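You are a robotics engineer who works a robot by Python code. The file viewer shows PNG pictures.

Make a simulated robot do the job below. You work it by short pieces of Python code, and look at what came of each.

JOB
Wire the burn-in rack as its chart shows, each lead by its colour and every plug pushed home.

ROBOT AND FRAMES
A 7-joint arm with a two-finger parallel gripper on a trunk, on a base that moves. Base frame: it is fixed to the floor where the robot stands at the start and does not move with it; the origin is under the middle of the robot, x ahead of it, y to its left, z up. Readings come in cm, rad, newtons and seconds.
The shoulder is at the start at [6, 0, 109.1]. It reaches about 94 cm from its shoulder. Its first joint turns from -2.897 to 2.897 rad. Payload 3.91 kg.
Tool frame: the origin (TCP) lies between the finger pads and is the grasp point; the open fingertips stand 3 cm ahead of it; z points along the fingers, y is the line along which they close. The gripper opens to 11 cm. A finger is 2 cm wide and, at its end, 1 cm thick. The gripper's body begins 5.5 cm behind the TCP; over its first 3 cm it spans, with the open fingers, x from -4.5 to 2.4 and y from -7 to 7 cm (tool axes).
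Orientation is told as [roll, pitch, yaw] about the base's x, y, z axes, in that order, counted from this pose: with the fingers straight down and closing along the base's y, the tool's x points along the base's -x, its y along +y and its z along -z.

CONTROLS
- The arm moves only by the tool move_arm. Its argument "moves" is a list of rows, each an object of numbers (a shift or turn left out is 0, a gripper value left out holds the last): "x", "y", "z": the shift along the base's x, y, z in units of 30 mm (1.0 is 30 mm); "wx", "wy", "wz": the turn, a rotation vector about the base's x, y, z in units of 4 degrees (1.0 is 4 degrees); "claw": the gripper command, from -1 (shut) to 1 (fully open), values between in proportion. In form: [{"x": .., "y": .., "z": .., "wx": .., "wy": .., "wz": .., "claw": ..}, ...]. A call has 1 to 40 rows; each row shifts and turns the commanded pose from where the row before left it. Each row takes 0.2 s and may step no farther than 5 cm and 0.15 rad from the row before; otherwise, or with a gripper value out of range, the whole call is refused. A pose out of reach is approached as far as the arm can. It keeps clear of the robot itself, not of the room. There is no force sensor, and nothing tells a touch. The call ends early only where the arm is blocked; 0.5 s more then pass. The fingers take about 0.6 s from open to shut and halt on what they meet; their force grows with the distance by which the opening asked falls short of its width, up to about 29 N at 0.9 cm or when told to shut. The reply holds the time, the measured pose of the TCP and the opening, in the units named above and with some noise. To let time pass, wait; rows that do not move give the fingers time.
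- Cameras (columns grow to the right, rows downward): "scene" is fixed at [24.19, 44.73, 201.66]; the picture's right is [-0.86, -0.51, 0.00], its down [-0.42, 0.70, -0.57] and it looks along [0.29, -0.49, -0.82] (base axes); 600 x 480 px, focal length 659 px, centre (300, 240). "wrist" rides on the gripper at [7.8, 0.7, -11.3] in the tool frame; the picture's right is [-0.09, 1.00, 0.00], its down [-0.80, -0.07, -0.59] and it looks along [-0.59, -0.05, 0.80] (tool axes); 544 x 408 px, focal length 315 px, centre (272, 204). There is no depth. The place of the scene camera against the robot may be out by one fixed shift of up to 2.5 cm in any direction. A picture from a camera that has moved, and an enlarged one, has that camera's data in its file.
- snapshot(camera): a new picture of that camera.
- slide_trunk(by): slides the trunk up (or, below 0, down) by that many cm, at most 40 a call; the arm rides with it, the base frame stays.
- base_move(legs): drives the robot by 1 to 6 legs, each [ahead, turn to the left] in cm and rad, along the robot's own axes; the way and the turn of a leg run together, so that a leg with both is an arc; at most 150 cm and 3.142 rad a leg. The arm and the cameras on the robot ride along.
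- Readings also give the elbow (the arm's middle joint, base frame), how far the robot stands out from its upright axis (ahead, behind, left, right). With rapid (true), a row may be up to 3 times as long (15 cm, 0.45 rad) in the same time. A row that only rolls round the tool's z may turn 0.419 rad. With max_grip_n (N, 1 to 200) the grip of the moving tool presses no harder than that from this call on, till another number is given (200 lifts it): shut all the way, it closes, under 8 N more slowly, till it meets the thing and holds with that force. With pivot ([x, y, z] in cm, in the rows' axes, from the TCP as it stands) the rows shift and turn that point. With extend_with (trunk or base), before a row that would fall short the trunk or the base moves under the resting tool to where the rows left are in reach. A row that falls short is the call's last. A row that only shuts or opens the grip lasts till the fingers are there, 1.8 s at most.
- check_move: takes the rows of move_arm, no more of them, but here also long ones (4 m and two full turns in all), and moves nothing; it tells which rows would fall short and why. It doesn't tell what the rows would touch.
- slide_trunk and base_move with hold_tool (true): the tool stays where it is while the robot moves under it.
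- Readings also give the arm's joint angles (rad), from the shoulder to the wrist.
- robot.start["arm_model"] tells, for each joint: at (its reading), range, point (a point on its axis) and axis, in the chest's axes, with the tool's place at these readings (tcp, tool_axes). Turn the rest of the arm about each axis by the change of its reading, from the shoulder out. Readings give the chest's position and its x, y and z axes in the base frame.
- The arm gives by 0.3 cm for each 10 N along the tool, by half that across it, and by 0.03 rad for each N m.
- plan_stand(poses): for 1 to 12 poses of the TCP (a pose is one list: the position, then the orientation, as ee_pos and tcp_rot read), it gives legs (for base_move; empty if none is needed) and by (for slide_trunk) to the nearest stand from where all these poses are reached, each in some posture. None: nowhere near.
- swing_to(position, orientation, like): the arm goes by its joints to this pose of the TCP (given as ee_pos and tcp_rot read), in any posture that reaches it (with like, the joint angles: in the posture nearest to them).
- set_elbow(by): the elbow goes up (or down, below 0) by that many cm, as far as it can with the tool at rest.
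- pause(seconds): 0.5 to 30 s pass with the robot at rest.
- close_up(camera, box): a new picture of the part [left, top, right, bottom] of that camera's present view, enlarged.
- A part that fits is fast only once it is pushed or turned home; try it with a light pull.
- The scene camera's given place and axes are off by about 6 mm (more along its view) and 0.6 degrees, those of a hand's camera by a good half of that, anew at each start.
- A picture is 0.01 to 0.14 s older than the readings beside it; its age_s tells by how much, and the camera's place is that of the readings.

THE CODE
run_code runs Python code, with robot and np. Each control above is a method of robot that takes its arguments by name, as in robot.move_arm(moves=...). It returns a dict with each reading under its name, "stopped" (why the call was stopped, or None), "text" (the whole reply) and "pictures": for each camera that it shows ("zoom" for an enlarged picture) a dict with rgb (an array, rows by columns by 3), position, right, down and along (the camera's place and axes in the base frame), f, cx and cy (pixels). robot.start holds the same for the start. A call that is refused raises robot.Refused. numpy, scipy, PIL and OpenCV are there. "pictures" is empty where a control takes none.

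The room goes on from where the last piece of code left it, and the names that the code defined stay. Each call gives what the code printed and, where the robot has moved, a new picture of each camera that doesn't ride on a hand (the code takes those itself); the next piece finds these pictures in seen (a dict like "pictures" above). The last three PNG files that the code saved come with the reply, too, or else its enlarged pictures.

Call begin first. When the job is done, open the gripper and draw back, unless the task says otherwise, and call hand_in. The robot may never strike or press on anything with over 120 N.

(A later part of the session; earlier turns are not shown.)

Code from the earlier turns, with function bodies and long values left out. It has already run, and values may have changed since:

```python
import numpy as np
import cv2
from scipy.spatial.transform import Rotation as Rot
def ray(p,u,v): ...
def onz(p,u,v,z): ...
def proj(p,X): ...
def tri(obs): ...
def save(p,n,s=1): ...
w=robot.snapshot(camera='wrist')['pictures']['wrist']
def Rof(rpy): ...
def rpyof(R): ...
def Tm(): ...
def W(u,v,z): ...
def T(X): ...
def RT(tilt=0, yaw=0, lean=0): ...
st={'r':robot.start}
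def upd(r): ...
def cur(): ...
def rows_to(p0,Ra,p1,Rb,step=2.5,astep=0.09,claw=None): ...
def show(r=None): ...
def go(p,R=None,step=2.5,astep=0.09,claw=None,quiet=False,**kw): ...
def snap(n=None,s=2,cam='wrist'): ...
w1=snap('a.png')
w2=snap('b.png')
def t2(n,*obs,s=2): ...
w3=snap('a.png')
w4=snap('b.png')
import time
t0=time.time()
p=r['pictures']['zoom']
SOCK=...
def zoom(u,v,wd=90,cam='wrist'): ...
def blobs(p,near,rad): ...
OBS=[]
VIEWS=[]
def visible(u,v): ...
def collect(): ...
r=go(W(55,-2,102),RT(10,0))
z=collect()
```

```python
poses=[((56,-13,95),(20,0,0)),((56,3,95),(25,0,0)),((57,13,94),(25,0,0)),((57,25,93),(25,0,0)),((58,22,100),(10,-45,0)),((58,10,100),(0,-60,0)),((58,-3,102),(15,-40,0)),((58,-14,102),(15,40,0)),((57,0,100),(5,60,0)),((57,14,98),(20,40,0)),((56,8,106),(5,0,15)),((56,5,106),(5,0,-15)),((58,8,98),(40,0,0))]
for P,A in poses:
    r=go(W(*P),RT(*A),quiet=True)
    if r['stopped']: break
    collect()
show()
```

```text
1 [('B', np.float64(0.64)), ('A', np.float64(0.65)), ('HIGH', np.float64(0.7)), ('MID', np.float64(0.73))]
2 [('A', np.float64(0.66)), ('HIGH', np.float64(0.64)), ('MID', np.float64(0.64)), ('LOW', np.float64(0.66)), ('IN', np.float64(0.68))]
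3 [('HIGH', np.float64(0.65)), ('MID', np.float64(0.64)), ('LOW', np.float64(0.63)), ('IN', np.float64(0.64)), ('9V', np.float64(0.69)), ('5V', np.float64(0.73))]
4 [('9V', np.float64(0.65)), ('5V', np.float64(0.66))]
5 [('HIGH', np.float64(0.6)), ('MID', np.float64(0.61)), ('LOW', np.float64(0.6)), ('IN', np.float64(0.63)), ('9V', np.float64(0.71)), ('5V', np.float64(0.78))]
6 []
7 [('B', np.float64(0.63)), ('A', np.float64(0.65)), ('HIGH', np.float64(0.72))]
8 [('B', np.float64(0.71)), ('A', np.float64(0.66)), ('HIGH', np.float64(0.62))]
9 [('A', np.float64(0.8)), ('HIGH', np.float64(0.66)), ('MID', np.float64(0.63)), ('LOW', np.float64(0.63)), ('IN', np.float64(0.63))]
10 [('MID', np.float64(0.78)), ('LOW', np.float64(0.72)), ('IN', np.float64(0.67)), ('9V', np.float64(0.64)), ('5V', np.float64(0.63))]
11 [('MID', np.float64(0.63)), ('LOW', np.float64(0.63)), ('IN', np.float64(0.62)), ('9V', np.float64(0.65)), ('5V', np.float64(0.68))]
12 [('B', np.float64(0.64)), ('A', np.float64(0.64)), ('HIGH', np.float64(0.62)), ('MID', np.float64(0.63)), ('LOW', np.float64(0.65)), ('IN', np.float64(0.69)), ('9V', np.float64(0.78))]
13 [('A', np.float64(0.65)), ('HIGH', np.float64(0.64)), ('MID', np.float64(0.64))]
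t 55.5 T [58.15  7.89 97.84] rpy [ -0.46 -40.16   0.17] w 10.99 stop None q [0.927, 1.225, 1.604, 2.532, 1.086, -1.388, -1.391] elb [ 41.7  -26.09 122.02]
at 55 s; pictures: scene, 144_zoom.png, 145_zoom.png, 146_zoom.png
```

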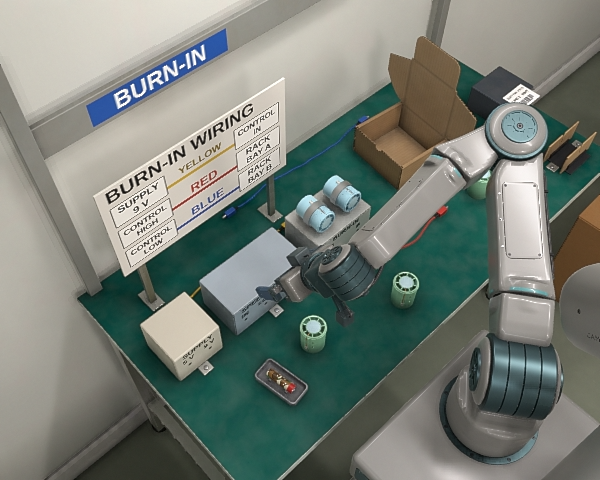

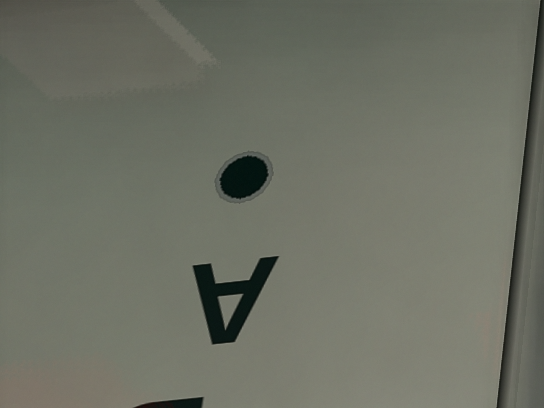

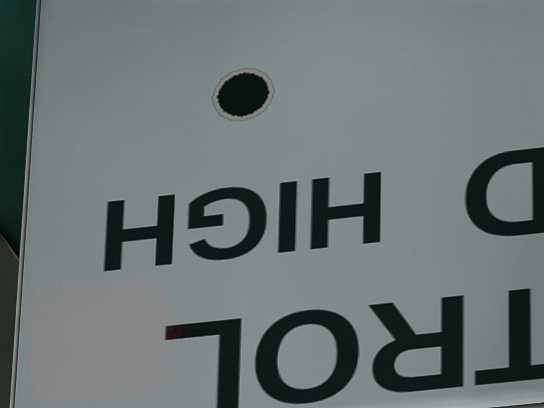

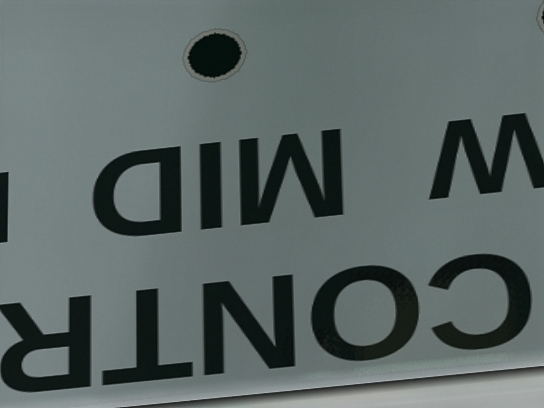

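```python
from scipy.optimize import least_squares
def camtool(P,R,p): return R.T@(p['position']-P), R.T@np.array([p['right'],p['down'],p['along']]).T
cs=[camtool(*v) for v in VIEWS]
print(np.array([c[0] for c in cs]).mean(0),np.array([c[0] for c in cs]).std(0))
c0=np.mean([c[0] for c in cs],0);C0=Rot.from_matrix([c[1] for c in cs]).mean().as_matrix()
print(np.round(C0,4).tolist(),np.degrees([np.linalg.norm(Rot.from_matrix(c[1]@C0.T).as_rotvec()) for c in cs]))
names=list(SOCK)
def fit(sp=0.07,sr=0.15,so=0.0005):
    nv=len(VIEWS)
    def res(x):
        c=c0+x[:3];C=Rot.from_rotvec(x[3:6]).as_matrix()@C0;Xs=x[7:31].reshape(8,3);dv=x[31:].reshape(nv,6);o=[]
        Ps=[(VIEWS[i][0]+dv[i,:3],Rot.from_rotvec(dv[i,3:]).as_matrix()@VIEWS[i][1]) for i in range(nv)]
        for vi,n,a,b in OBS:
            P,R=Ps[vi];d=C.T@(R.T@(Xs[names.index(n)]-P)-c);o+=[((1+x[6])*d[0]/d[2]-a)/so,((1+x[6])*d[1]/d[2]-b)/so]
        return np.r_[o,(dv[:,:3]/sp).ravel(),(dv[:,3:]/np.radians(sr)).ravel(),x[:3]/0.4,x[3:6]/0.007,x[6]/0.002]
    x0=np.r_[np.zeros(7),np.array([SOCK[n] for n in names]).ravel(),np.zeros(6*nv)]
    s=least_squares(res,x0,loss='soft_l1',f_scale=2);x=s.x
    sd=np.sqrt(np.diag(np.linalg.inv(s.jac.T@s.jac)))
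    print('dc',x[:3],sd[:3],'dr',np.degrees(x[3:6]),np.degrees(sd[3:6]),'f',x[6])
    for i,n in enumerate(names): print(n,T(x[7+3*i:10+3*i]),sd[7+3*i:10+3*i])
    print('rms',np.std(s.fun[:2*len(OBS)]),np.abs(s.fun[:2*len(OBS)]).max());dv=x[31:].reshape(nv,6);print(np.c_[dv[:,:3],np.degrees(dv[:,3:])])
    return x
xc=fit()
```

```text
[  7.83   0.73 -11.37] [0.1  0.08 0.09]
[[-0.0879, -0.8012, -0.5919], [0.9961, -0.0708, -0.0521], [-0.0002, -0.5942, 0.8043]] [0.06 0.03 0.15 0.11 0.15 0.08 0.15 0.07 0.08 0.24 0.11 0.15 0.16 0.15]
dc [0.12 0.05 0.03] [0.09 0.08 0.13] dr [ 0.64 -0.07  0.03] [0.13 0.13 0.12] f 0.0002441754136058607
B [ 64.09 -17.54  82.06] [0.08 0.07 0.15]
A [63.96 -9.52 82.07] [0.06 0.06 0.14]
HIGH [63.78  0.98 82.09] [0.05 0.06 0.13]
MID [63.7   5.39 82.1 ] [0.05 0.06 0.13]
LOW [63.62  9.79 82.13] [0.05 0.06 0.13]
IN [63.52 15.18 82.15] [0.06 0.06 0.14]
9V [63.36 24.45 82.18] [0.07 0.07 0.14]
5V [63.27 29.43 82.2 ] [0.08 0.07 0.15]
rms 0.14592194319134474 0.5236455973518517
[[ 0.05  0.03 -0.05  0.01 -0.04  0.02]
 [ 0.   -0.07  0.02 -0.02 -0.03 -0.03]
 [ 0.04 -0.   -0.02  0.03 -0.04 -0.08]
 [-0.02 -0.09  0.05  0.02 -0.03 -0.09]
 [-0.02 -0.01 -0.04 -0.01  0.03 -0.  ]
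 [-0.    0.04  0.02 -0.04  0.02  0.04]
 [-0.   -0.    0.   -0.   -0.   -0.  ]
 [-0.    0.06  0.    0.07  0.01  0.  ]
 [-0.04 -0.04 -0.02 -0.06  0.06 -0.01]
 [-0.01  0.03 -0.03  0.06  0.03  0.01]
 [ 0.   -0.01  0.03 -0.02 -0.02  0.03]
 [ 0.01  0.03  0.04  0.06 -0.03  0.02]
 [ 0.01 -0.02 -0.07 -0.07  0.03  0.1 ]
 [-0.03  0.02  0.05 -0.04  0.03 -0.06]]
at 55 s; pictures: none, as the robot has not moved
```

```python
V_read=list(VIEWS)
def toolfrompic(p):
    Cw=np.array([p['right'],p['down'],p['along']]).T
    U,_,Vt=np.linalg.svd(Cw);Cw=U@Vt
    R=Cw@C0.T;return p['position']-R@c0,R
VIEWS=[toolfrompic(v[2])+(v[2],) for v in V_read]
xp=fit()
print([np.round(T(a[0]-b[0]),2).tolist() for a,b in zip(VIEWS,V_read)])
```

```text
dc [0.1  0.11 0.14] [0.09 0.08 0.13] dr [ 0.59 -0.06 -0.08] [0.13 0.13 0.12] f -0.00010583753533844059
B [ 64.22 -17.44  81.89] [0.08 0.07 0.15]
A [64.06 -9.41 81.92] [0.06 0.06 0.14]
HIGH [63.85  1.1  81.97] [0.05 0.06 0.14]
MID [63.77  5.5  81.98] [0.05 0.06 0.14]
LOW [63.68  9.9  81.99] [0.05 0.06 0.14]
IN [63.59 15.31 82.  ] [0.06 0.06 0.14]
9V [63.41 24.61 82.02] [0.07 0.06 0.15]
5V [63.31 29.61 82.04] [0.08 0.07 0.15]
rms 0.12045088142377547 0.40141983363950473
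[[-0.02  0.02  0.08  0.06 -0.02  0.  ]
 [-0.04  0.06 -0.02  0.07  0.04  0.01]
 [-0.01 -0.02 -0.01  0.02  0.01 -0.02]
 [-0.06  0.02 -0.04  0.01  0.08  0.01]
 [-0.01 -0.03  0.02 -0.   -0.01 -0.03]
 [ 0.02 -0.01  0.01 -0.03 -0.03  0.01]
 [-0.   -0.   -0.    0.    0.    0.  ]
 [ 0.01 -0.03 -0.02 -0.03 -0.01  0.02]
 [ 0.03 -0.04 -0.02 -0.09 -0.03 -0.06]
 [-0.    0.01 -0.01 -0.01  0.01  0.  ]
 [ 0.03  0.   -0.03  0.02 -0.03 -0.06]
 [-0.   -0.03  0.02 -0.05 -0.01  0.05]
 [-0.01 -0.05 -0.03 -0.09  0.03  0.  ]
 [ 0.06  0.12  0.05 -0.   -0.06  0.09]]
[[0.13, 0.03, -0.19], [0.16, -0.14, 0.02], [0.1, 0.05, -0.03], [0.05, -0.09, 0.1], [-0.04, 0.06, -0.1], [-0.11, 0.17, 0.07], [0.0, 0.03, 0.1], [-0.07, 0.15, -0.02], [-0.02, -0.01, 0.03], [0.06, 0.06, -0.08], [0.02, -0.04, 0.07], [0.01, 0.1, 0.08], [0.05, 0.03, -0.02], [-0.11, -0.14, -0.04]]
at 55 s; pictures: none, as the robot has not moved
```

```python
VIEWS=[((a[0]+b[0])/2,Rot.from_matrix([a[1],b[1]]).mean().as_matrix(),a[2]) for a,b in zip(VIEWS,V_read)]
import io,contextlib
with contextlib.redirect_stdout(io.StringIO()): xa=fit(sp=0.05,sr=0.1,so=0.0003)
cC=c0+xa[:3];CC=Rot.from_rotvec(xa[3:6]).as_matrix()@C0
for i,n in enumerate(names): SOCK[n]=xa[7+3*i:10+3*i].copy()
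d=SOCK['5V']-SOCK['B'];TH=np.arctan2(d[1],d[0])-np.pi/2;print(np.degrees(TH),cC)
for n in names: print(n,T(SOCK[n]))
def fix(p,P=None,R=None):
    if P is None: P,R=toolfrompic(p)
    q=dict(p);Cw=R@CC;q['position']=P+R@cC;q['right'],q['down'],q['along']=Cw.T;q['P']=P;q['R']=R;return q
r=go(W(60,5,114),RT(20))
r=upd(robot.swing_to(position=W(60,0,114).tolist(),orientation=rpyof(RT(0)).tolist(),like=[-0.1,0.15,0,1.9,0,1.05,0]))
show()
S1=snap(cam='scene');u,v=proj(S1,W(60,0,122));z=zoom(u,v,150,'scene');save(z,'a.png',1.5)
```

```text
-15.46042082079123 [  7.95   0.82 -11.28]
B [ 63.82 -18.65  81.97]
A [ 63.82 -10.63  81.99]
HIGH [63.82 -0.12 82.02]
MID [63.82  4.28 82.03]
LOW [63.82  8.68 82.05]
IN [63.82 14.09 82.06]
9V [63.82 23.38 82.08]
5V [63.82 28.37 82.09]
t 57.4 T [ 59.82   5.08 113.97] rpy [  0.29 -20.05   0.22] w 10.99 stop None q [1.0, 1.08, 1.995, 2.077, 1.88, -1.525, -1.953] elb [ 37.43 -26.23 127.94]
  err [-0.18  0.08 -0.03] [ 0.25 -0.12  0.32]
t 62.2 T [ 59.96   0.04 113.93] rpy [-0.06  0.06 -0.07] w 10.99 stop None q [0.01, 0.155, 0.031, 1.848, -0.007, 1.14, 0.012] elb [ 26.34  -0.24 145.52]
at 62 s; pictures: scene, a.png
```

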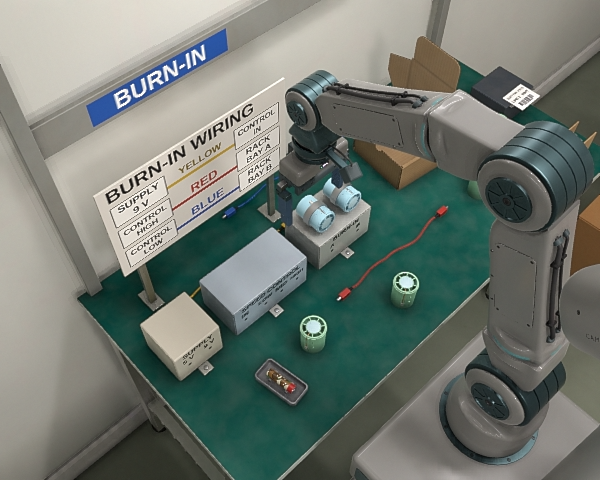

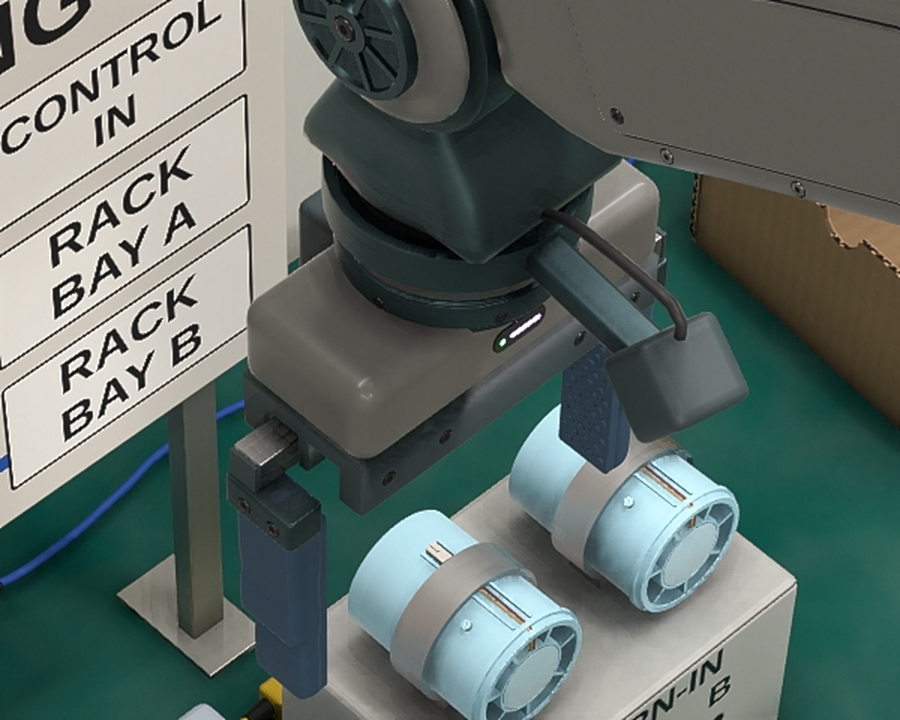

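```python
def toolray(u,v,p=None):
    p=p or w
    d=CC@np.array([(u-p['cx'])/p['f'],(v-p['cy'])/p['f'],1]);return cC,d/np.linalg.norm(d)
def onax(od,ax,val):
    o,d=od;return o+d*(val-o[ax])/d[ax]
for n,(u,v,x) in dict(railL=(105,529,2.4),railL2=(5,660,2.4),railR=(970,481,2.4),railR2=(1075,618,2.4),bodyL=(20,680,2.4),bodyR=(1050,637,2.4),tipL=(319,312,1),tipL2=(340,373,-1),tipR=(771,279,1),tipR2=(762,343,-1),outL=(283,318,1),outR=(812,280,1),stepL=(222,378,1),stepR=(880,335,1),carL=(82,518,1.2),carR=(1020,478,1.2)).items():
    print(n,onax(toolray(u/2,v/2),0,x))
f1,f2,f3,f4=[fix(p) for p in (w1,w2,w3,w4)];f5=VIEWS[0][2];f5=fix(f5)
def t2(n,*obs,s=2):
    X,e=tri([(p,(u+.5)/s,(v+.5)/s) for p,u,v in obs]);print(n,T(X),[tuple(a) for a in np.round(e,1).tolist()]);return X
t2('tabC',(f3,681,96),(f4,671,392),(f5,733,175))
t2('tabR',(f4,679,98),(f5,357,215))
t2('ctl top bl',(f3,485,331),(f2,650,319))
t2('ctl top br',(f4,497,357),(f5,575,446))
t2('sup top br',(f3,498,382),(f5,981,414))
t2('rack top bl',(f4,477,302),(f5,519,453))
t2('chart bottom right',(f4,285,243),(f2,272,467))
t2('redplug',(f4,781,229),(f5,475,67))
for n,(p,u,v,z) in dict(yL=(f3,470,350,79.3),y1=(f3,462,295,78.8),y2=(f3,443,245,78.8),y3=(f3,430,170,78.8),y4=(f3,426,80,78.8),y5=(f3,417,10,78.8),y6=(f4,483,400,78.8),y7=(f4,473,320,78.8),y8=(f4,450,265,78.8),yR=(f4,438,206,79.3),plR=(f4,403,233,78.8),plR2=(f4,396,188,78.8),plL=(f3,443,384,78.8),plL2=(f3,436,352,78.8),ch1=(f3,202,0,93),ch2=(f3,382,510,93),ch3=(f4,285,243,93),ch4=(f4,382,510,93),b1=(f4,189,0,78.8),b2=(f4,222,130,78.8),b3=(f4,275,238,78.8),wall=(f4,100,0,78.6),wall2=(f4,226,288,78.6),ctlb=(f3,428,0,87),ctlb2=(f3,485,331,87)).items():
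    print(n,T(onz(p,u/2,v/2,z)))
```

```text
railL [ 2.4  -5.39 -5.77]
railL2 [ 2.4 -5.4 -7.6]
railR [ 2.4   5.33 -5.76]
railR2 [ 2.4   5.33 -7.63]
bodyL [ 2.4  -5.06 -7.84]
bodyR [ 2.4   4.99 -7.82]
tipL [ 1.   -5.61  2.79]
tipL2 [-1.   -5.72  3.05]
tipR [1.   5.52 2.74]
tipR2 [-1.    5.63  3.09]
outL [ 1.   -6.48  2.61]
outR [1.   6.41 2.53]
stepL [ 1.   -6.91 -0.03]
stepR [ 1.    6.89 -0.12]
carL [ 1.2  -7.29 -4.3 ]
carR [ 1.2   7.   -4.56]
tabC [62.46  6.81 78.62] [(0.1, -1.0), (-0.3, 0.5), (0.4, -0.5)]
tabR [ 62.38 -14.53  78.76] [(-0.6, 0.9), (-0.9, -0.5)]
ctl top bl [75.06 16.9  86.73] [(-0.1, 0.4), (-0.3, -0.2)]
ctl top br [74.21 -3.16 87.26] [(-0.1, 0.2), (-0.1, -0.1)]
sup top br [74.83 20.62 86.64] [(0.0, 0.1), (-0.1, -0.0)]
rack top bl [74.88 -6.68 86.88] [(-0.2, 0.4), (-0.4, -0.3)]
chart bottom right [ 81.52 -13.55  93.12] [(0.5, -0.6), (0.3, 0.3)]
redplug [55.47 -6.17 79.04] [(0.5, -0.6), (0.9, 0.6)]
yL [77.78 22.44 79.3 ]
y1 [77.64 18.18 78.8 ]
y2 [78.24 14.39 78.8 ]
y3 [78.05  9.46 78.8 ]
y4 [77.19  4.45 78.8 ]
y5 [76.93  1.02 78.8 ]
y6 [77.33  5.89 78.8 ]
y7 [76.88 -1.31 78.8 ]
y8 [77.73 -5.69 78.8 ]
yR [77.6  -9.96 79.3 ]
plR [80.41 -8.25 78.8 ]
plR2 [ 80.15 -11.21  78.8 ]
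plL [80.54 25.59 78.8 ]
plL2 [80.47 22.65 78.8 ]
ch1 [81.71 -0.91 93.  ]
ch2 [82.02 24.77 93.  ]
ch3 [ 81.65 -13.49  93.  ]
ch4 [81.7   3.21 93.  ]
b1 [ 88.9  -22.26  78.8 ]
b2 [ 89.83 -15.69  78.8 ]
b3 [89.07 -8.77 78.8 ]
wall [ 93.87 -22.77  78.6 ]
wall2 [93.98 -5.46 78.6 ]
ctlb [74.8   0.23 87.  ]
ctlb2 [75.01 16.66 87.  ]
at 62 s; pictures: none, as the robot has not moved
```

```python
def wsnap(n=None,s=2):
    r=upd(robot.pause(seconds=0.5));p=snap(n,s);P,R=toolfrompic(p);P2,R2=cur()
    st['PR']=((P+P2)/2,Rot.from_matrix([R,R2]).mean().as_matrix())
    return fix(p,*st['PR'])
def wzoom(X,wd=92,n=None,s=1.5):
    p=fix(w,*st['PR']);u,v=proj(p,X);z=fix(zoom(u,v,wd),*st['PR'])
    if n: save(z,n,s)
    return z
r=go(W(66,-26,110),RT(0),quiet=True)
r=go(W(76,-27,104),RT(0))
g1=wsnap('a.png')
r=go(W(78,-27,104),RT(10,60))
g2=wsnap('b.png')
r=go(W(76,-27,108),RT(0),quiet=True)
r=go(W(74,-30,108),RT(5,-45))
g3=wsnap('c.png')
```

```text
t 66.3 T [ 76.04 -26.77 103.85] rpy [ 0.06  0.06 -0.07] w 10.99 stop None q [0.34, 0.822, -0.143, 1.079, 0.11, 1.248, -0.483] elb [ 45.16 -11.37 132.02]
  err [ 0.04  0.23 -0.15] [ 0.07  0.04 -0.07]
t 69.6 T [ 77.98 -27.13 103.87] rpy [ -0.11 -10.14  60.04] w 10.99 stop None q [0.532, 0.878, 0.161, 0.979, 0.056, 1.276, -1.508] elb [ 44.3  -16.5  129.97]
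  err [-0.02 -0.13 -0.13] [ 0.02 -0.18  0.02]
t 75.1 T [ 74.23 -30.   107.97] rpy [  0.23  -4.76 -45.33] w 10.99 stop None q [0.304, 0.745, -0.293, 1.126, 0.192, 1.215, 0.202] elb [ 43.99 -10.09 134.02]
  err [ 0.23  0.   -0.03] [ 0.33 -0.08 -0.31]
at 76 s; pictures: scene, a.png, b.png, c.png
```

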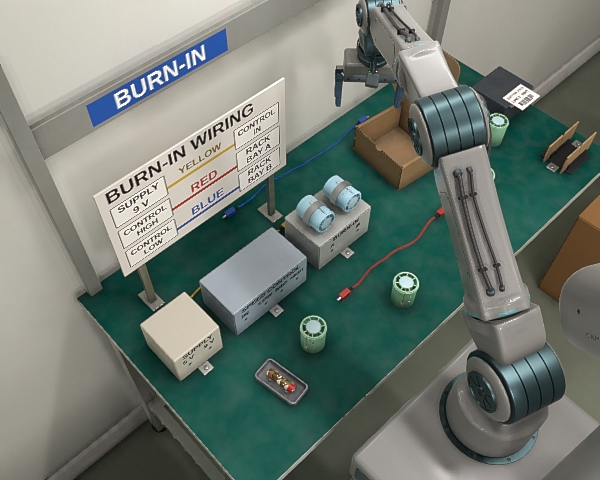

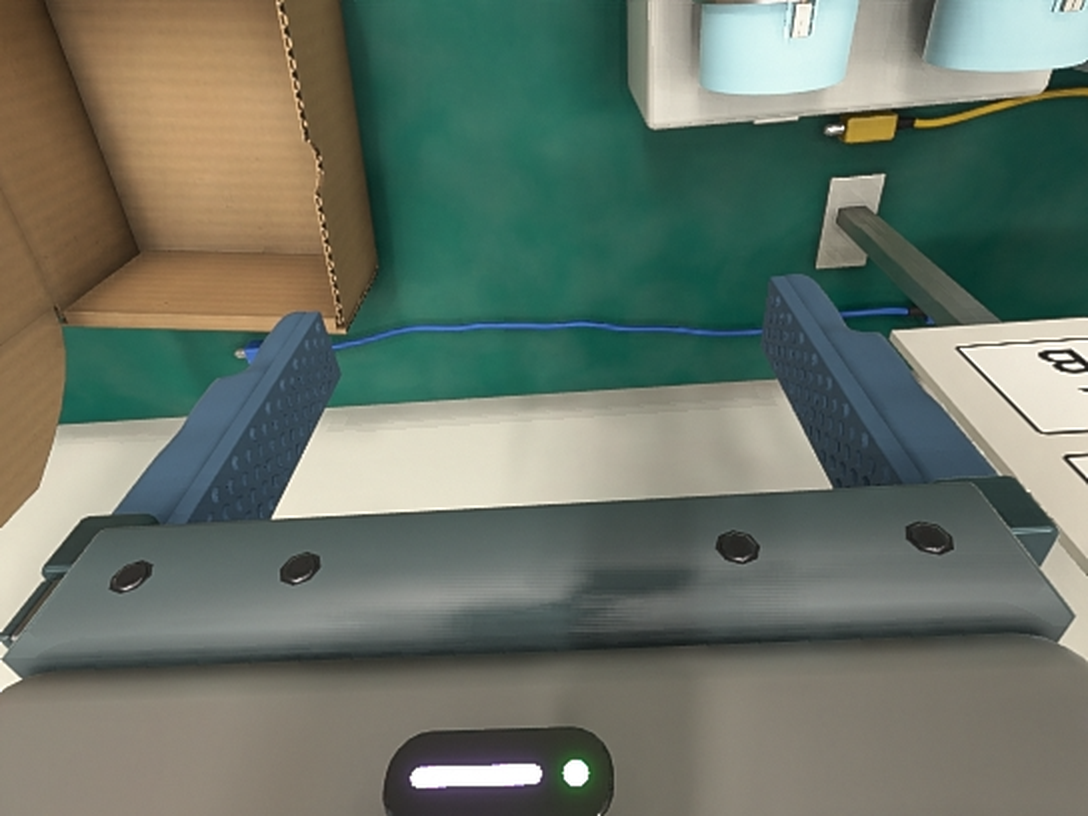

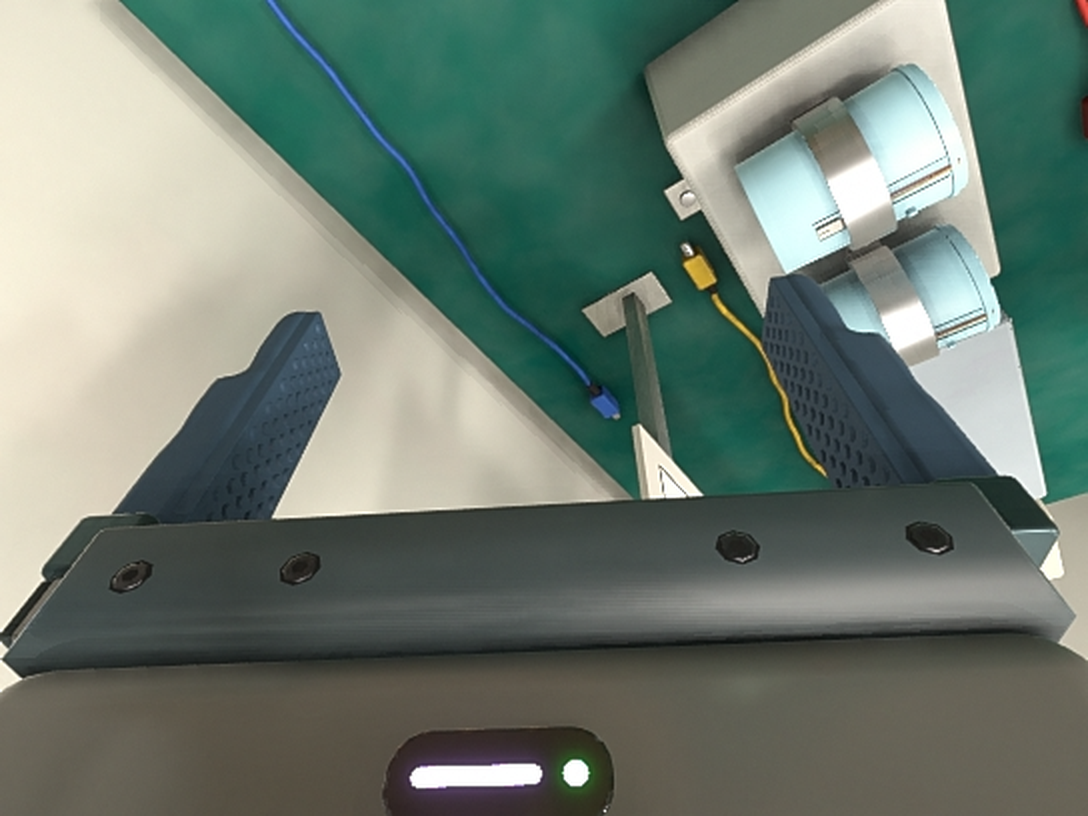

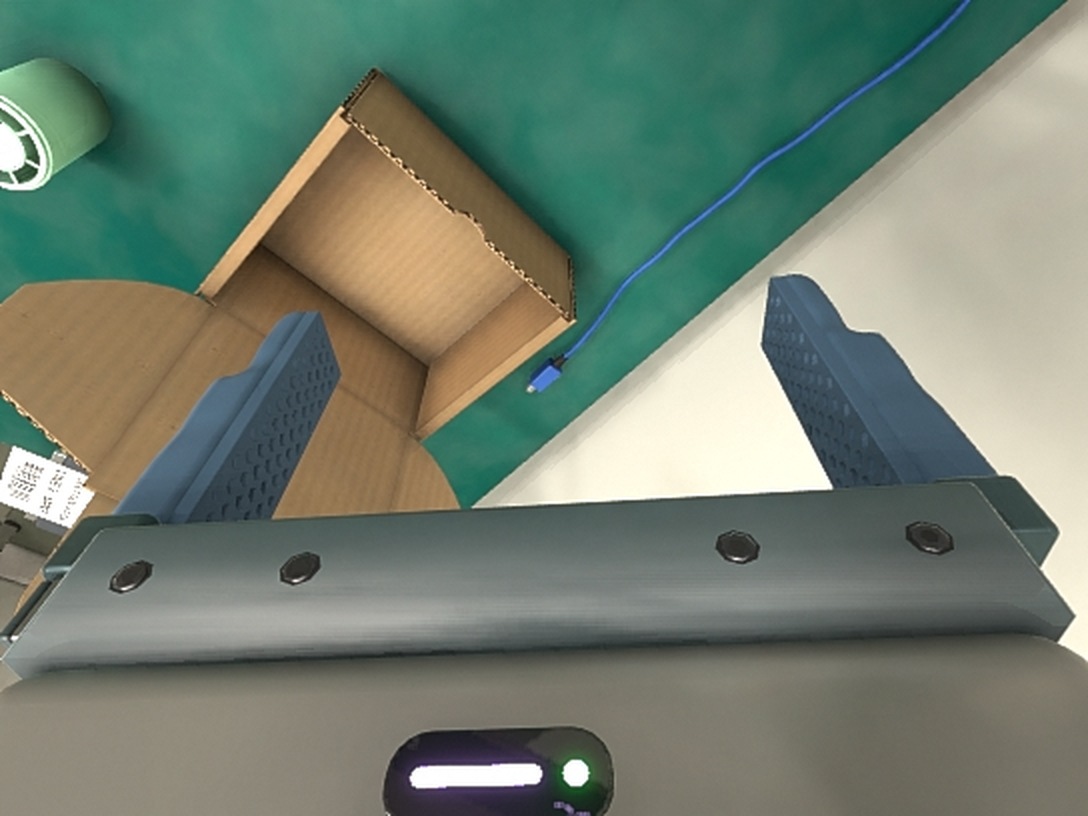

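```python
t2('plate1',(g1,885,174),(g2,671,301),(f4,403,233))
t2('plate2',(g1,832,178),(g2,651,272),(f4,396,188))
t2('plate3',(g1,816,268),(g2,583,311),(f4,314,197))
t2('plate4',(g1,866,265),(g2,605,336))
t2('chart corner',(g1,891,331),(g2,633,425),(f4,277,242))
t2('ypin',(g1,826,131),(g2,685,243),(f4,433,170))
t2('yboot',(g1,914,123),(g2,716,298),(f4,447,241))
t2('rack top br',(g1,651,128),(g2,667,139))
t2('box bottom',(g1,378,269),(g3,571,257))
t2('box top',(g1,345,332),(g3,574,321))
t2('box top2',(g1,62,322),(g3,420,439))
t2('bpin',(g1,237,354),(g3,528,391))
print('rack bottom br',T(onz(g2,645/2,69/2,78.6)))
for p,pts in ((g1,[(340,345),(400,331),(450,328),(500,325),(550,325),(580,323),(650,329),(700,331),(760,332),(850,314),(905,312)]),(g2,[(270,3),(330,72),(400,160),(470,260),(530,328),(588,381)]),(g3,[(570,355),(630,279),(700,217),(770,160),(850,99),(930,36)])):
    print([np.round(T(onz(p,u/2,v/2,78.75))[:2],1).tolist() for u,v in pts])
print('wall',T(onz(g1,250,197,78.6)),T(onz(g2,200,124,78.6)),T(onz(g3,400,113,78.6)))
print('post',T(onz(g1,838/2,215/2,78.8)),T(onz(g1,863/2,206/2,78.8)),T(onz(g2,622/2,298/2,78.8)),T(onz(g2,635/2,291/2,78.8)))
print('box fl',T(onz(g3,376/2,69/2,78.6)))
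r=go(W(60,-15,112),RT(0,-25),claw=-1)
S1=snap(cam='scene');u,v=proj(S1,W(60,-15,122));z=zoom(u,v,130,'scene');save(z,'a.png',1.5);zs1=z;PR1=cur()
r=go(W(60,-15,112),RT(0,65),claw=-1)
z=zoom(u,v,130,'scene');save(z,'b.png',1.5);zs2=z;PR2=cur()
g4=wsnap('c.png')
```

```text
plate1 [80.52 -7.95 78.05] [(0.0, 0.1), (-0.3, 0.3), (0.5, -0.2)]
plate2 [ 80.4  -10.96  78.1 ] [(-0.1, -0.4), (0.3, -0.1), (-0.6, 0.1)]
plate3 [ 85.78 -11.05  78.43] [(0.2, -0.5), (0.2, -0.1), (-0.7, -0.0)]
plate4 [85.88 -8.   78.26] [(-0.3, -0.7), (-0.3, 0.5)]
chart corner [ 82.09 -13.4   92.68] [(-0.2, 1.3), (0.3, -0.5), (0.6, 0.2)]
ypin [ 77.58 -12.01  78.69] [(-0.3, -1.0), (-0.3, 0.6), (-0.2, 0.0)]
yboot [77.46 -7.73 79.61] [(0.9, 0.1), (0.3, -0.6), (-0.5, -0.3)]
rack top br [ 74.76 -22.43  86.67] [(-0.3, -0.8), (-0.5, 0.7)]
box bottom [ 83.09 -37.81  79.71] [(0.0, -0.0), (0.0, 0.0)]
box top [ 82.78 -37.57  87.97] [(-0.4, 0.4), (0.0, -0.5)]
box top2 [ 81.64 -52.52  86.72] [(-0.2, 0.1), (0.1, -0.1)]
bpin [ 87.45 -47.79  81.22] [(-0.6, 0.5), (0.1, -0.6)]
rack bottom br [ 74.69 -22.6   78.6 ]
[[88.6, -42.1], [87.9, -37.8], [88.0, -34.4], [88.0, -31.1], [88.3, -27.8], [88.3, -25.9], [89.1, -21.3], [89.5, -18.1], [89.9, -14.1], [89.1, -8.5], [89.2, -5.1]]
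[[88.0, -35.6], [88.0, -31.9], [88.4, -26.4], [89.4, -19.0], [89.6, -12.2], [89.0, -5.4]]
[[88.9, -44.6], [87.8, -36.8], [88.0, -30.5], [88.5, -25.2], [89.2, -20.0], [89.7, -15.4]]
wall [ 93.62 -31.86  78.6 ] [ 92.57 -22.22  78.6 ] [ 93.76 -26.64  78.6 ]
post [ 82.37 -10.53  78.8 ] [81.96 -9.2  78.8 ] [ 82.9  -10.76  78.8 ] [ 81.9  -10.76  78.8 ]
box fl [ 67.04 -36.49  78.6 ]
t 77.8 T [ 59.82 -15.15 111.89] rpy [ -0.06  -0.4  -24.76] w 0.0 stop None q [0.126, 0.234, -0.225, 1.813, 0.056, 1.096, 0.049] elb [ 28.98  -2.92 145.07]
  err [-0.18 -0.15 -0.11] [-0.3  -0.27  0.24]
t 81.9 T [ 60.05 -14.73 112.17] rpy [ 0.17  0.29 65.25] w 0.0 stop None q [0.298, 0.232, -0.016, 1.801, -0.002, 1.112, -1.463] elb [ 28.74  -4.16 144.79]
  err [0.05 0.27 0.17] [-0.11  0.32  0.25]
at 82 s; pictures: scene, a.png, b.png, c.png
```

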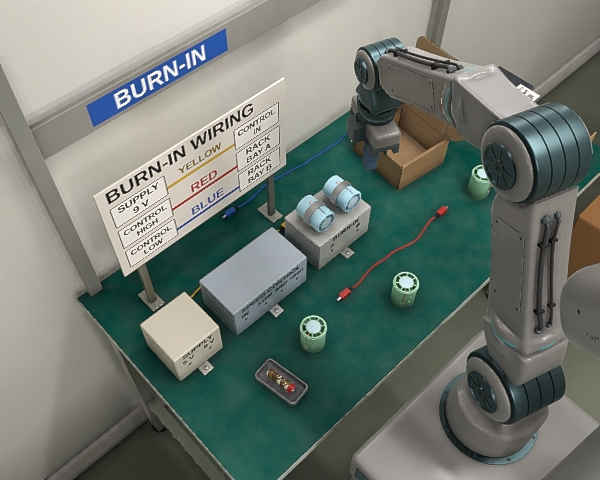

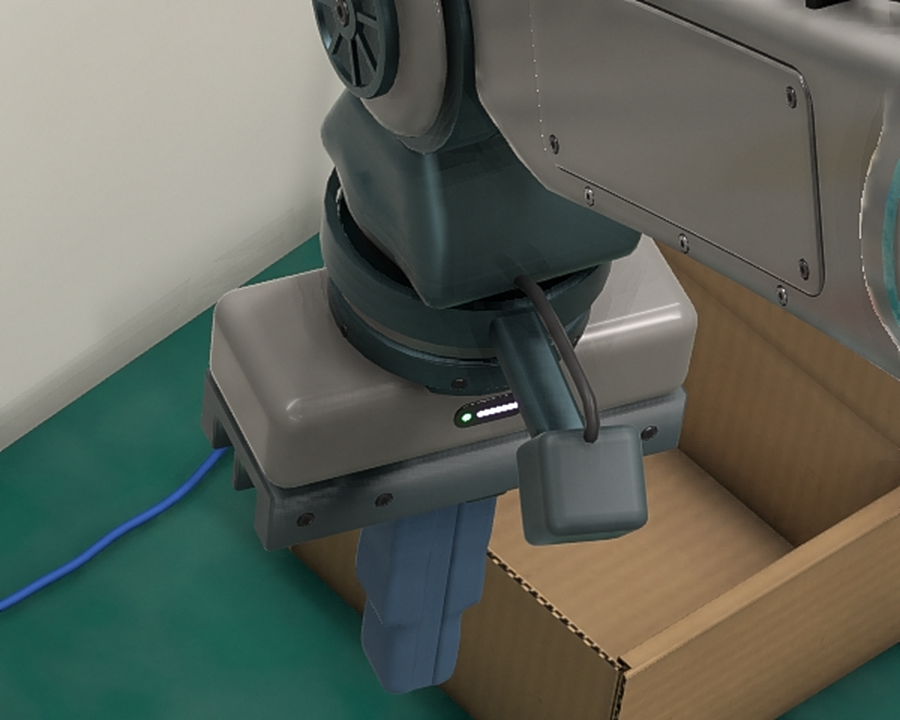

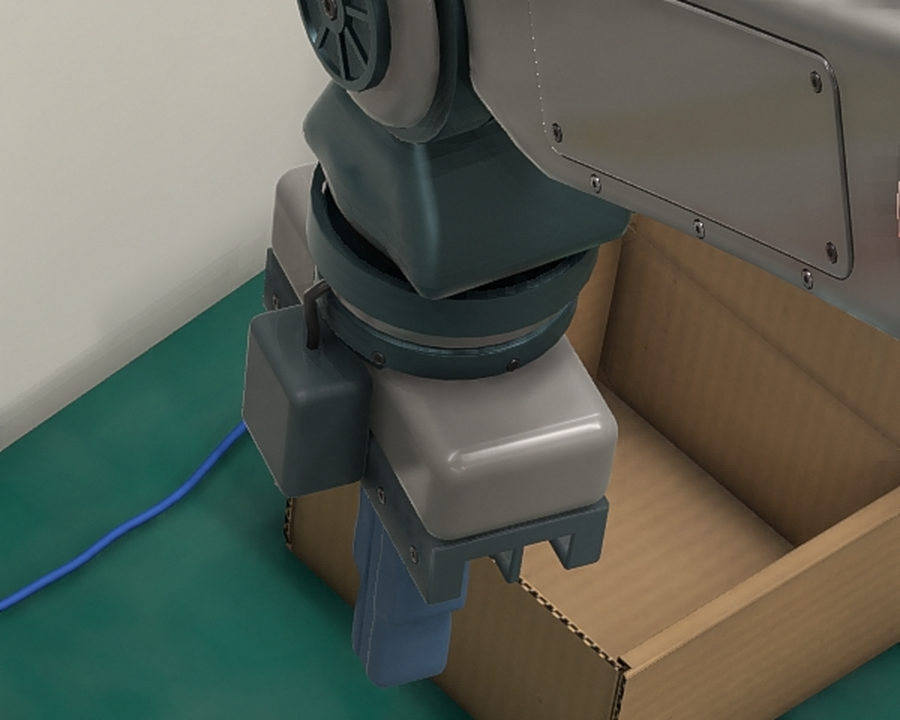

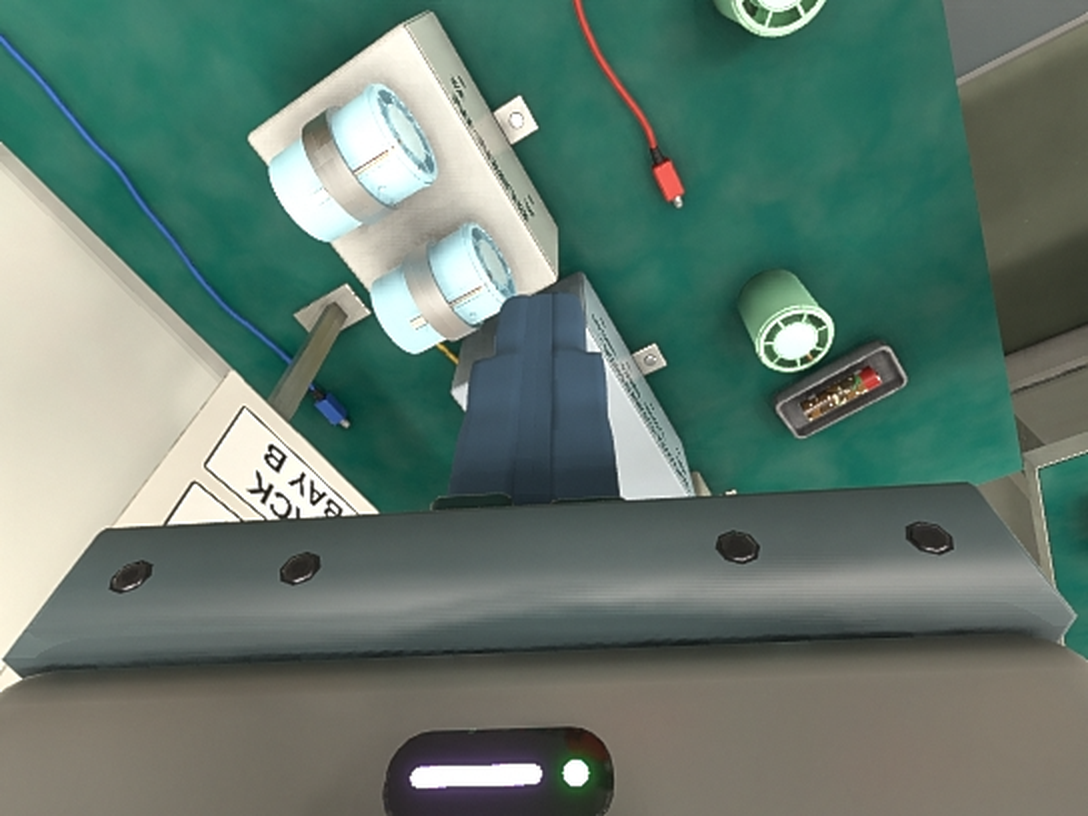

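```python
ZT=78.35
def boxpts(lo,hi,h=0.5):
    ax=[np.linspace(a,b,max(2,int(np.ceil((b-a)/h))+1)) for a,b in zip(lo,hi)]
    G=np.stack(np.meshgrid(*ax,indexing='ij'),-1).reshape(-1,3)
    m=((G==np.array(lo))|(G==np.array(hi))).any(1);return G[m]
def cylpts(r,z0,z1):
    a=np.linspace(0,2*np.pi,36,endpoint=False);return np.array([[r*np.cos(t),r*np.sin(t),z] for t in a for z in np.linspace(z0,z1,6)])
def sph(r,c):
    g=np.random.RandomState(0).randn(300,3);return np.array(c)+r*g/np.linalg.norm(g,axis=1)[:,None]
def grip_parts(wd):
    h=wd/2;d={}
    f=np.r_[boxpts([-1,h,0],[1,h+1,3]),boxpts([-1,h,-4.3],[1,h+1.45,0]),boxpts([-1.2,h,-5.7],[1.2,h+1.6,-4.3])]
    d['fing']=np.r_[f,f*[1,-1,1]]
    d['body']=boxpts([-2.5,-5.4,-11],[2.5,5.4,-5.6],0.7)
    d['block']=boxpts([-4.6,-1.6,-11.2],[-2.4,1.6,-6.3],0.7)
    d['flange']=np.r_[cylpts(3.5,-14,-11),cylpts(4.2,-17,-13.5)]
    d['wrist']=sph(5.5,[0,0,-20.5])
    d['cam']=np.r_[boxpts([-1.4,-1.4,-2.8],[1.4,1.4,0.2],0.7)@CC.T+cC,boxpts([3,-0.3,-13.5],[8,1.7,-11.5],1)]
    return d
ENV={'rack':([63.8,-22.6,70],[74.8,-6.6,87]),'ctl':([63.8,-3.1,70],[74.8,17.1,87]),'sup':([63.8,20.5,70],[74.8,31.3,87]),
'fanB':([66,-21.2,87],[73.3,-16,92.8]),'fanA':([66,-13.2,87],[73.3,-8,92.8]),'chart':([81.7,-13.6,92.7],[82.6,28,118]),
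'postR':([81.8,-10.7,70],[83.6,-8.7,100]),'postL':([81.8,23.2,70],[83.6,25.2,100]),'wall':([93.3,-120,0],[100,60,200]),
'carton':([66,-53,70],[83.3,-36.5,87.5]),'lid':([57,-58,70],[91,-50.5,104]),'tabRb':([74.8,-15.7,70],[76.9,-13.4,ZT+0.45]),'plateR':([80.4,-11,70],[85.9,-8,ZT+0.25]),
'fan1':([49,3.3,70],[55,9.3,86.3]),'fan2':([43.7,-18.3,70],[49.7,-12.3,86.3])}
def sdf(Q,lo,hi):
    c=(np.array(lo)+hi)/2;h=(np.array(hi)-lo)/2;q=np.abs(Q-c)-h
    return np.linalg.norm(np.maximum(q,0),axis=1)+np.minimum(q.max(1),0)
_gp={}
def clear(P,R,wd,n=4,skip=()):
    if wd not in _gp:_gp[wd]=grip_parts(wd)
    out=[]
    for k,pts in _gp[wd].items():
        Q=(pts@R.T+P)@Tm()
        if k!='fing': out.append((round(float(Q[:,2].min()-ZT),2),k,'table'))
        for e,(lo,hi) in ENV.items():
            if e in skip: continue
            out.append((round(float(sdf(Q,lo,hi).min()),2),k,e))
    return sorted(out)[:n]
def pose_tip(tipT,R,back=0.0):
    # TCP pose such that the tool point (0,0,3-back) is at tipT (table frame)
    return W(*tipT)-R[:,2]*(3-back)
res=[]
for yaw in range(90,150,8):
  for tilt in range(20,56,5):
    R=RT(tilt,yaw);zt=ZT+0.1+np.sin(np.radians(tilt))
    P=pose_tip((77.55,-11.0,zt),R)
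    res.append((clear(P,R,2.6,3,skip=('tabRb','plateR')),yaw,tilt))
res.sort(key=lambda a:-a[0][0][0])
for a in res[:14]:print(a)
```

```text
([(0.46, 'fing', 'rack'), (0.73, 'wrist', 'wall'), (0.81, 'body', 'rack')], 122, 50)
([(0.42, 'fing', 'rack'), (0.46, 'body', 'rack'), (1.02, 'fing', 'postR')], 122, 45)
([(0.3, 'body', 'rack'), (0.39, 'fing', 'rack'), (0.67, 'body', 'postR')], 122, 40)
([(0.1, 'body', 'rack'), (0.42, 'fing', 'rack'), (1.04, 'cam', 'table')], 114, 55)
([(0.07, 'wrist', 'wall'), (0.5, 'fing', 'rack'), (1.02, 'fing', 'postR')], 122, 55)
([(0.06, 'body', 'postR'), (0.14, 'body', 'rack'), (0.37, 'fing', 'rack')], 122, 35)
([(0.03, 'body', 'postR'), (0.44, 'block', 'chart'), (0.5, 'fing', 'rack')], 130, 40)
([(-0.16, 'body', 'rack'), (0.39, 'fing', 'rack'), (1.27, 'fing', 'postR')], 114, 50)
([(-0.25, 'body', 'rack'), (0.36, 'fing', 'rack'), (1.07, 'body', 'fanB')], 114, 45)
([(-0.32, 'body', 'rack'), (0.34, 'fing', 'rack'), (0.79, 'body', 'fanB')], 114, 40)
([(-0.39, 'body', 'rack'), (0.32, 'fing', 'rack'), (0.52, 'body', 'fanB')], 114, 35)
([(-0.39, 'body', 'postR'), (0.02, 'body', 'rack'), (0.33, 'flange', 'chart')], 122, 30)
([(-0.43, 'body', 'rack'), (0.05, 'body', 'postR'), (0.3, 'fing', 'rack')], 114, 30)
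([(-0.43, 'wrist', 'wall'), (0.53, 'fing', 'rack'), (0.66, 'body', 'postR')], 130, 45)
at 82 s; pictures: none, as the robot has not moved
```

```python
def lowest(R,wd):
    h=wd/2;c=np.array([[x,s*y,3] for x in(-1,1) for s in(-1,1) for y in (h,h+1)]);return ((c-[0,0,3])@R.T)[:,2].min()
res=[]
for yaw in range(112,131,3):
  for tilt in (40,45,50,54):
   for lean in (-10,-5,0,5):
    for tu,tv in ((77.9,-11.7),(78.1,-11.8)):
     R=RT(tilt,yaw,lean);zt=ZT+0.1-lowest(R,2.2)
     P=pose_tip((tu,tv,zt),R)
     res.append((clear(P,R,2.2,3,skip=('tabRb','plateR')),yaw,tilt,lean,tu,round(zt-ZT,2)))
res.sort(key=lambda a:-a[0][0][0])
for a in res[:10]:print(a)
res=[]
for yaw in list(range(-90,-29,10))+list(range(30,91,10)):
  for tilt in (0,10,15,20,25):
    for v in (-24,-27,-30):
     R=RT(tilt,yaw);zt=ZT+0.0-lowest(R,3.5)
     P=pose_tip((np.interp(v,[-32,-26,-19],[88,88.4,89.3]),v,zt),R)
     res.append((clear(P,R,3.5,2),yaw,tilt,v))
res.sort(key=lambda a:-a[0][0][0])
for a in res[:10]:print(a)
```

```text
([(1.06, 'fing', 'postR'), (1.14, 'fing', 'rack'), (1.19, 'body', 'rack')], 118, 40, 5, 78.1, np.float64(0.92))
([(1.04, 'body', 'rack'), (1.16, 'fing', 'rack'), (1.33, 'fing', 'postR')], 115, 45, 5, 78.1, np.float64(0.99))
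([(0.99, 'wrist', 'wall'), (1.02, 'body', 'rack'), (1.16, 'fing', 'rack')], 127, 50, -10, 78.1, np.float64(1.22))
([(0.97, 'wrist', 'wall'), (0.99, 'body', 'rack'), (1.14, 'fing', 'rack')], 121, 54, -5, 78.1, np.float64(1.09))
([(0.96, 'body', 'rack'), (0.99, 'fing', 'rack'), (1.11, 'wrist', 'wall')], 115, 50, 5, 77.9, np.float64(1.05))
([(0.95, 'body', 'postR'), (0.95, 'body', 'rack'), (1.16, 'fing', 'rack')], 130, 40, -5, 78.1, np.float64(0.92))
([(0.95, 'body', 'rack'), (1.17, 'fing', 'rack'), (1.27, 'wrist', 'wall')], 130, 45, -10, 78.1, np.float64(1.16))
([(0.94, 'body', 'rack'), (1.21, 'fing', 'rack'), (1.47, 'wrist', 'wall')], 112, 54, 5, 78.1, np.float64(1.09))
([(0.94, 'fing', 'rack'), (1.01, 'body', 'rack'), (1.14, 'fing', 'postR')], 118, 40, 5, 77.9, np.float64(0.92))
([(0.94, 'body', 'rack'), (1.08, 'wrist', 'wall'), (1.14, 'fing', 'rack')], 124, 54, -10, 78.1, np.float64(1.26))
([(2.48, 'fing', 'wall'), (3.13, 'body', 'wall')], 30, 25, -24)
([(2.45, 'fing', 'wall'), (2.46, 'body', 'wall')], 30, 20, -24)
([(2.44, 'cam', 'carton'), (2.78, 'body', 'wall')], 30, 20, -27)
([(2.3, 'body', 'wall'), (2.6, 'block', 'wall')], -30, 15, -30)
([(2.15, 'body', 'wall'), (2.68, 'fing', 'wall')], -40, 20, -30)
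([(2.1, 'body', 'wall'), (2.27, 'cam', 'fanB')], -30, 15, -27)
([(2.1, 'body', 'wall'), (2.4, 'block', 'wall')], 30, 15, -27)
([(1.95, 'body', 'wall'), (2.48, 'fing', 'wall')], -40, 20, -27)
([(1.91, 'body', 'wall'), (2.48, 'fing', 'wall')], -50, 25, -30)
([(1.9, 'cam', 'carton'), (2.18, 'fing', 'wall')], 40, 25, -24)
at 82 s; pictures: none, as the robot has not moved
```

```python
r=go(W(50,0,116),RT(0,0),claw=1)
b=st['r']['robot x, y, heading'];print(b,T([b[0],b[1],0]))
r=upd(robot.base_move(legs=[[-2.5,0],[0,float(TH-np.pi/2-b[2])],[24,0],[0,float(np.pi/2)]]))
print(r['text']);b=r['robot x, y, heading'];print(T([b[0],b[1],0]),np.degrees(b[2]-TH))
```

```text
t 85.4 T [ 50.04  -0.15 116.09] rpy [-0.52 -0.06  0.16] w 10.98 stop None q [0.086, -0.117, 0.098, 2.094, 0.003, 1.164, -0.007] elb [ 16.51   0.2  146.74]
  err [ 0.04 -0.15  0.09] [-0.51  0.08  0.16]
[10.25, -3.19, -0.286] [10.73 -0.34  0.  ]
time_s: 95.2
ee_pos: [39.98, -34.82, 116.05]
tcp_rot: [-0.003, -0.002, -0.239]
gripper_width: 10.98
joint angles: [0.087, -0.117, 0.094, 2.094, 0.009, 1.161, -0.007]
elbow: [7.35, -26.42, 146.82]
trunk travel left (down, up): [-53.3, 7.7]
robot x, y, heading: [2.12, -25.44, -0.251]
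stands out: [43.5, 25.0, 25.8, 25.8]
chest position: [2.22, -25.64, 108.72]
chest axes: [[0.9687, -0.2481, 0.0], [0.2481, 0.9687, 0.0], [0.0, 0.0, 1.0]]
[  8.82 -23.95   0.  ] 1.0791801630075668
at 95 s; pictures: scene
```

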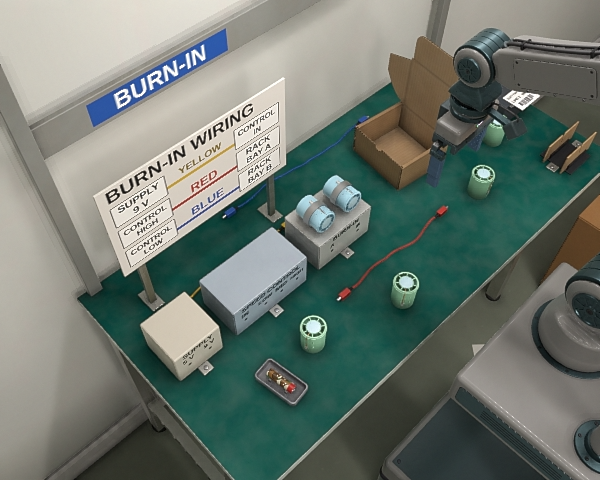

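```python
r=upd(robot.base_move(legs=[[4.5,0]]));b=r['robot x, y, heading'];print(T([b[0],b[1],0]),np.degrees(b[2]-TH),r['stopped'])
def findsock(n,wd=92,fn=None):
    X=SOCK[n];z=wzoom(X,wd,fn);pr=proj(z,X);dep=(X-z['position'])@z['along']
    bs=[b for b in blobs(z,pr,1.5/dep*z['f']) if 0.45<b[2]/z['f']*dep<0.9]
    if not bs: return None
    b=bs[0];o,d=ray(z,b[0]+.5,b[1]+.5);o=T(o);d=T(d)
    return z,b[0]+.5,b[1]+.5,o+d*(T(X)[0]-o[0])/d[0]-T(X)
oo={'A':[],'B':[]}
for P,A in (((58,-16,101),(5,0)),((58,-22,100),(10,35)),((57,-10,93),(15,0))):
    r=go(W(*P),RT(*A));p=wsnap()
    for n in 'AB':
        s=findsock(n)
        if s: print(n,s[3]);oo[n].append(s[:3])
for n in 'AB': X,e=tri(oo[n]);print(n,T(X-SOCK[n]),e)
```

```text
[ 13.51 -23.99   0.  ] 1.3083632810598964 None
t 98.3 T [ 58.15 -15.95 100.85] rpy [-0.06 -5.1   0.16] w 10.98 stop None q [-0.038, 0.216, 0.173, 2.204, -0.094, 0.641, 0.295] elb [ 31.14 -22.59 145.14]
  err [ 0.15  0.05 -0.15] [-0.08 -0.08  0.16]
A [ 0.    0.06 -0.02]
B [ 0.    0.08 -0.03]
t 100.6 T [ 57.98 -21.84 100.1 ] rpy [  0.17 -10.14  34.77] w 10.98 stop None q [0.291, 0.197, 0.291, 2.279, 0.091, 0.531, -0.674] elb [ 30.38 -25.69 145.12]
  err [-0.02  0.16  0.1 ] [ 0.21 -0.08 -0.2 ]
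A [ 0.   -0.03  0.23]
B [0.   0.03 0.21]
t 102.9 T [ 56.83 -10.3   93.05] rpy [ -0.23 -15.13  -0.12] w 10.98 stop None q [-0.555, 0.363, -0.19, 2.349, -0.197, 0.195, 0.593] elb [ 33.88 -14.93 143.12]
  err [-0.17 -0.3   0.05] [-0.25 -0.06 -0.18]
A [0.   0.02 0.07]
B [0.   0.03 0.09]
A [0.   0.04 0.09] [array([-0.7,  3.3]), array([ 1.7, -3.2]), array([0.9, 0.8])]
B [-0.02  0.06  0.12] [array([-1.6,  3.2]), array([ 2.2, -3. ]), array([1.6, 0.3])]
at 103 s; pictures: scene, 186_zoom.png, 190_zoom.png, 191_zoom.png
```

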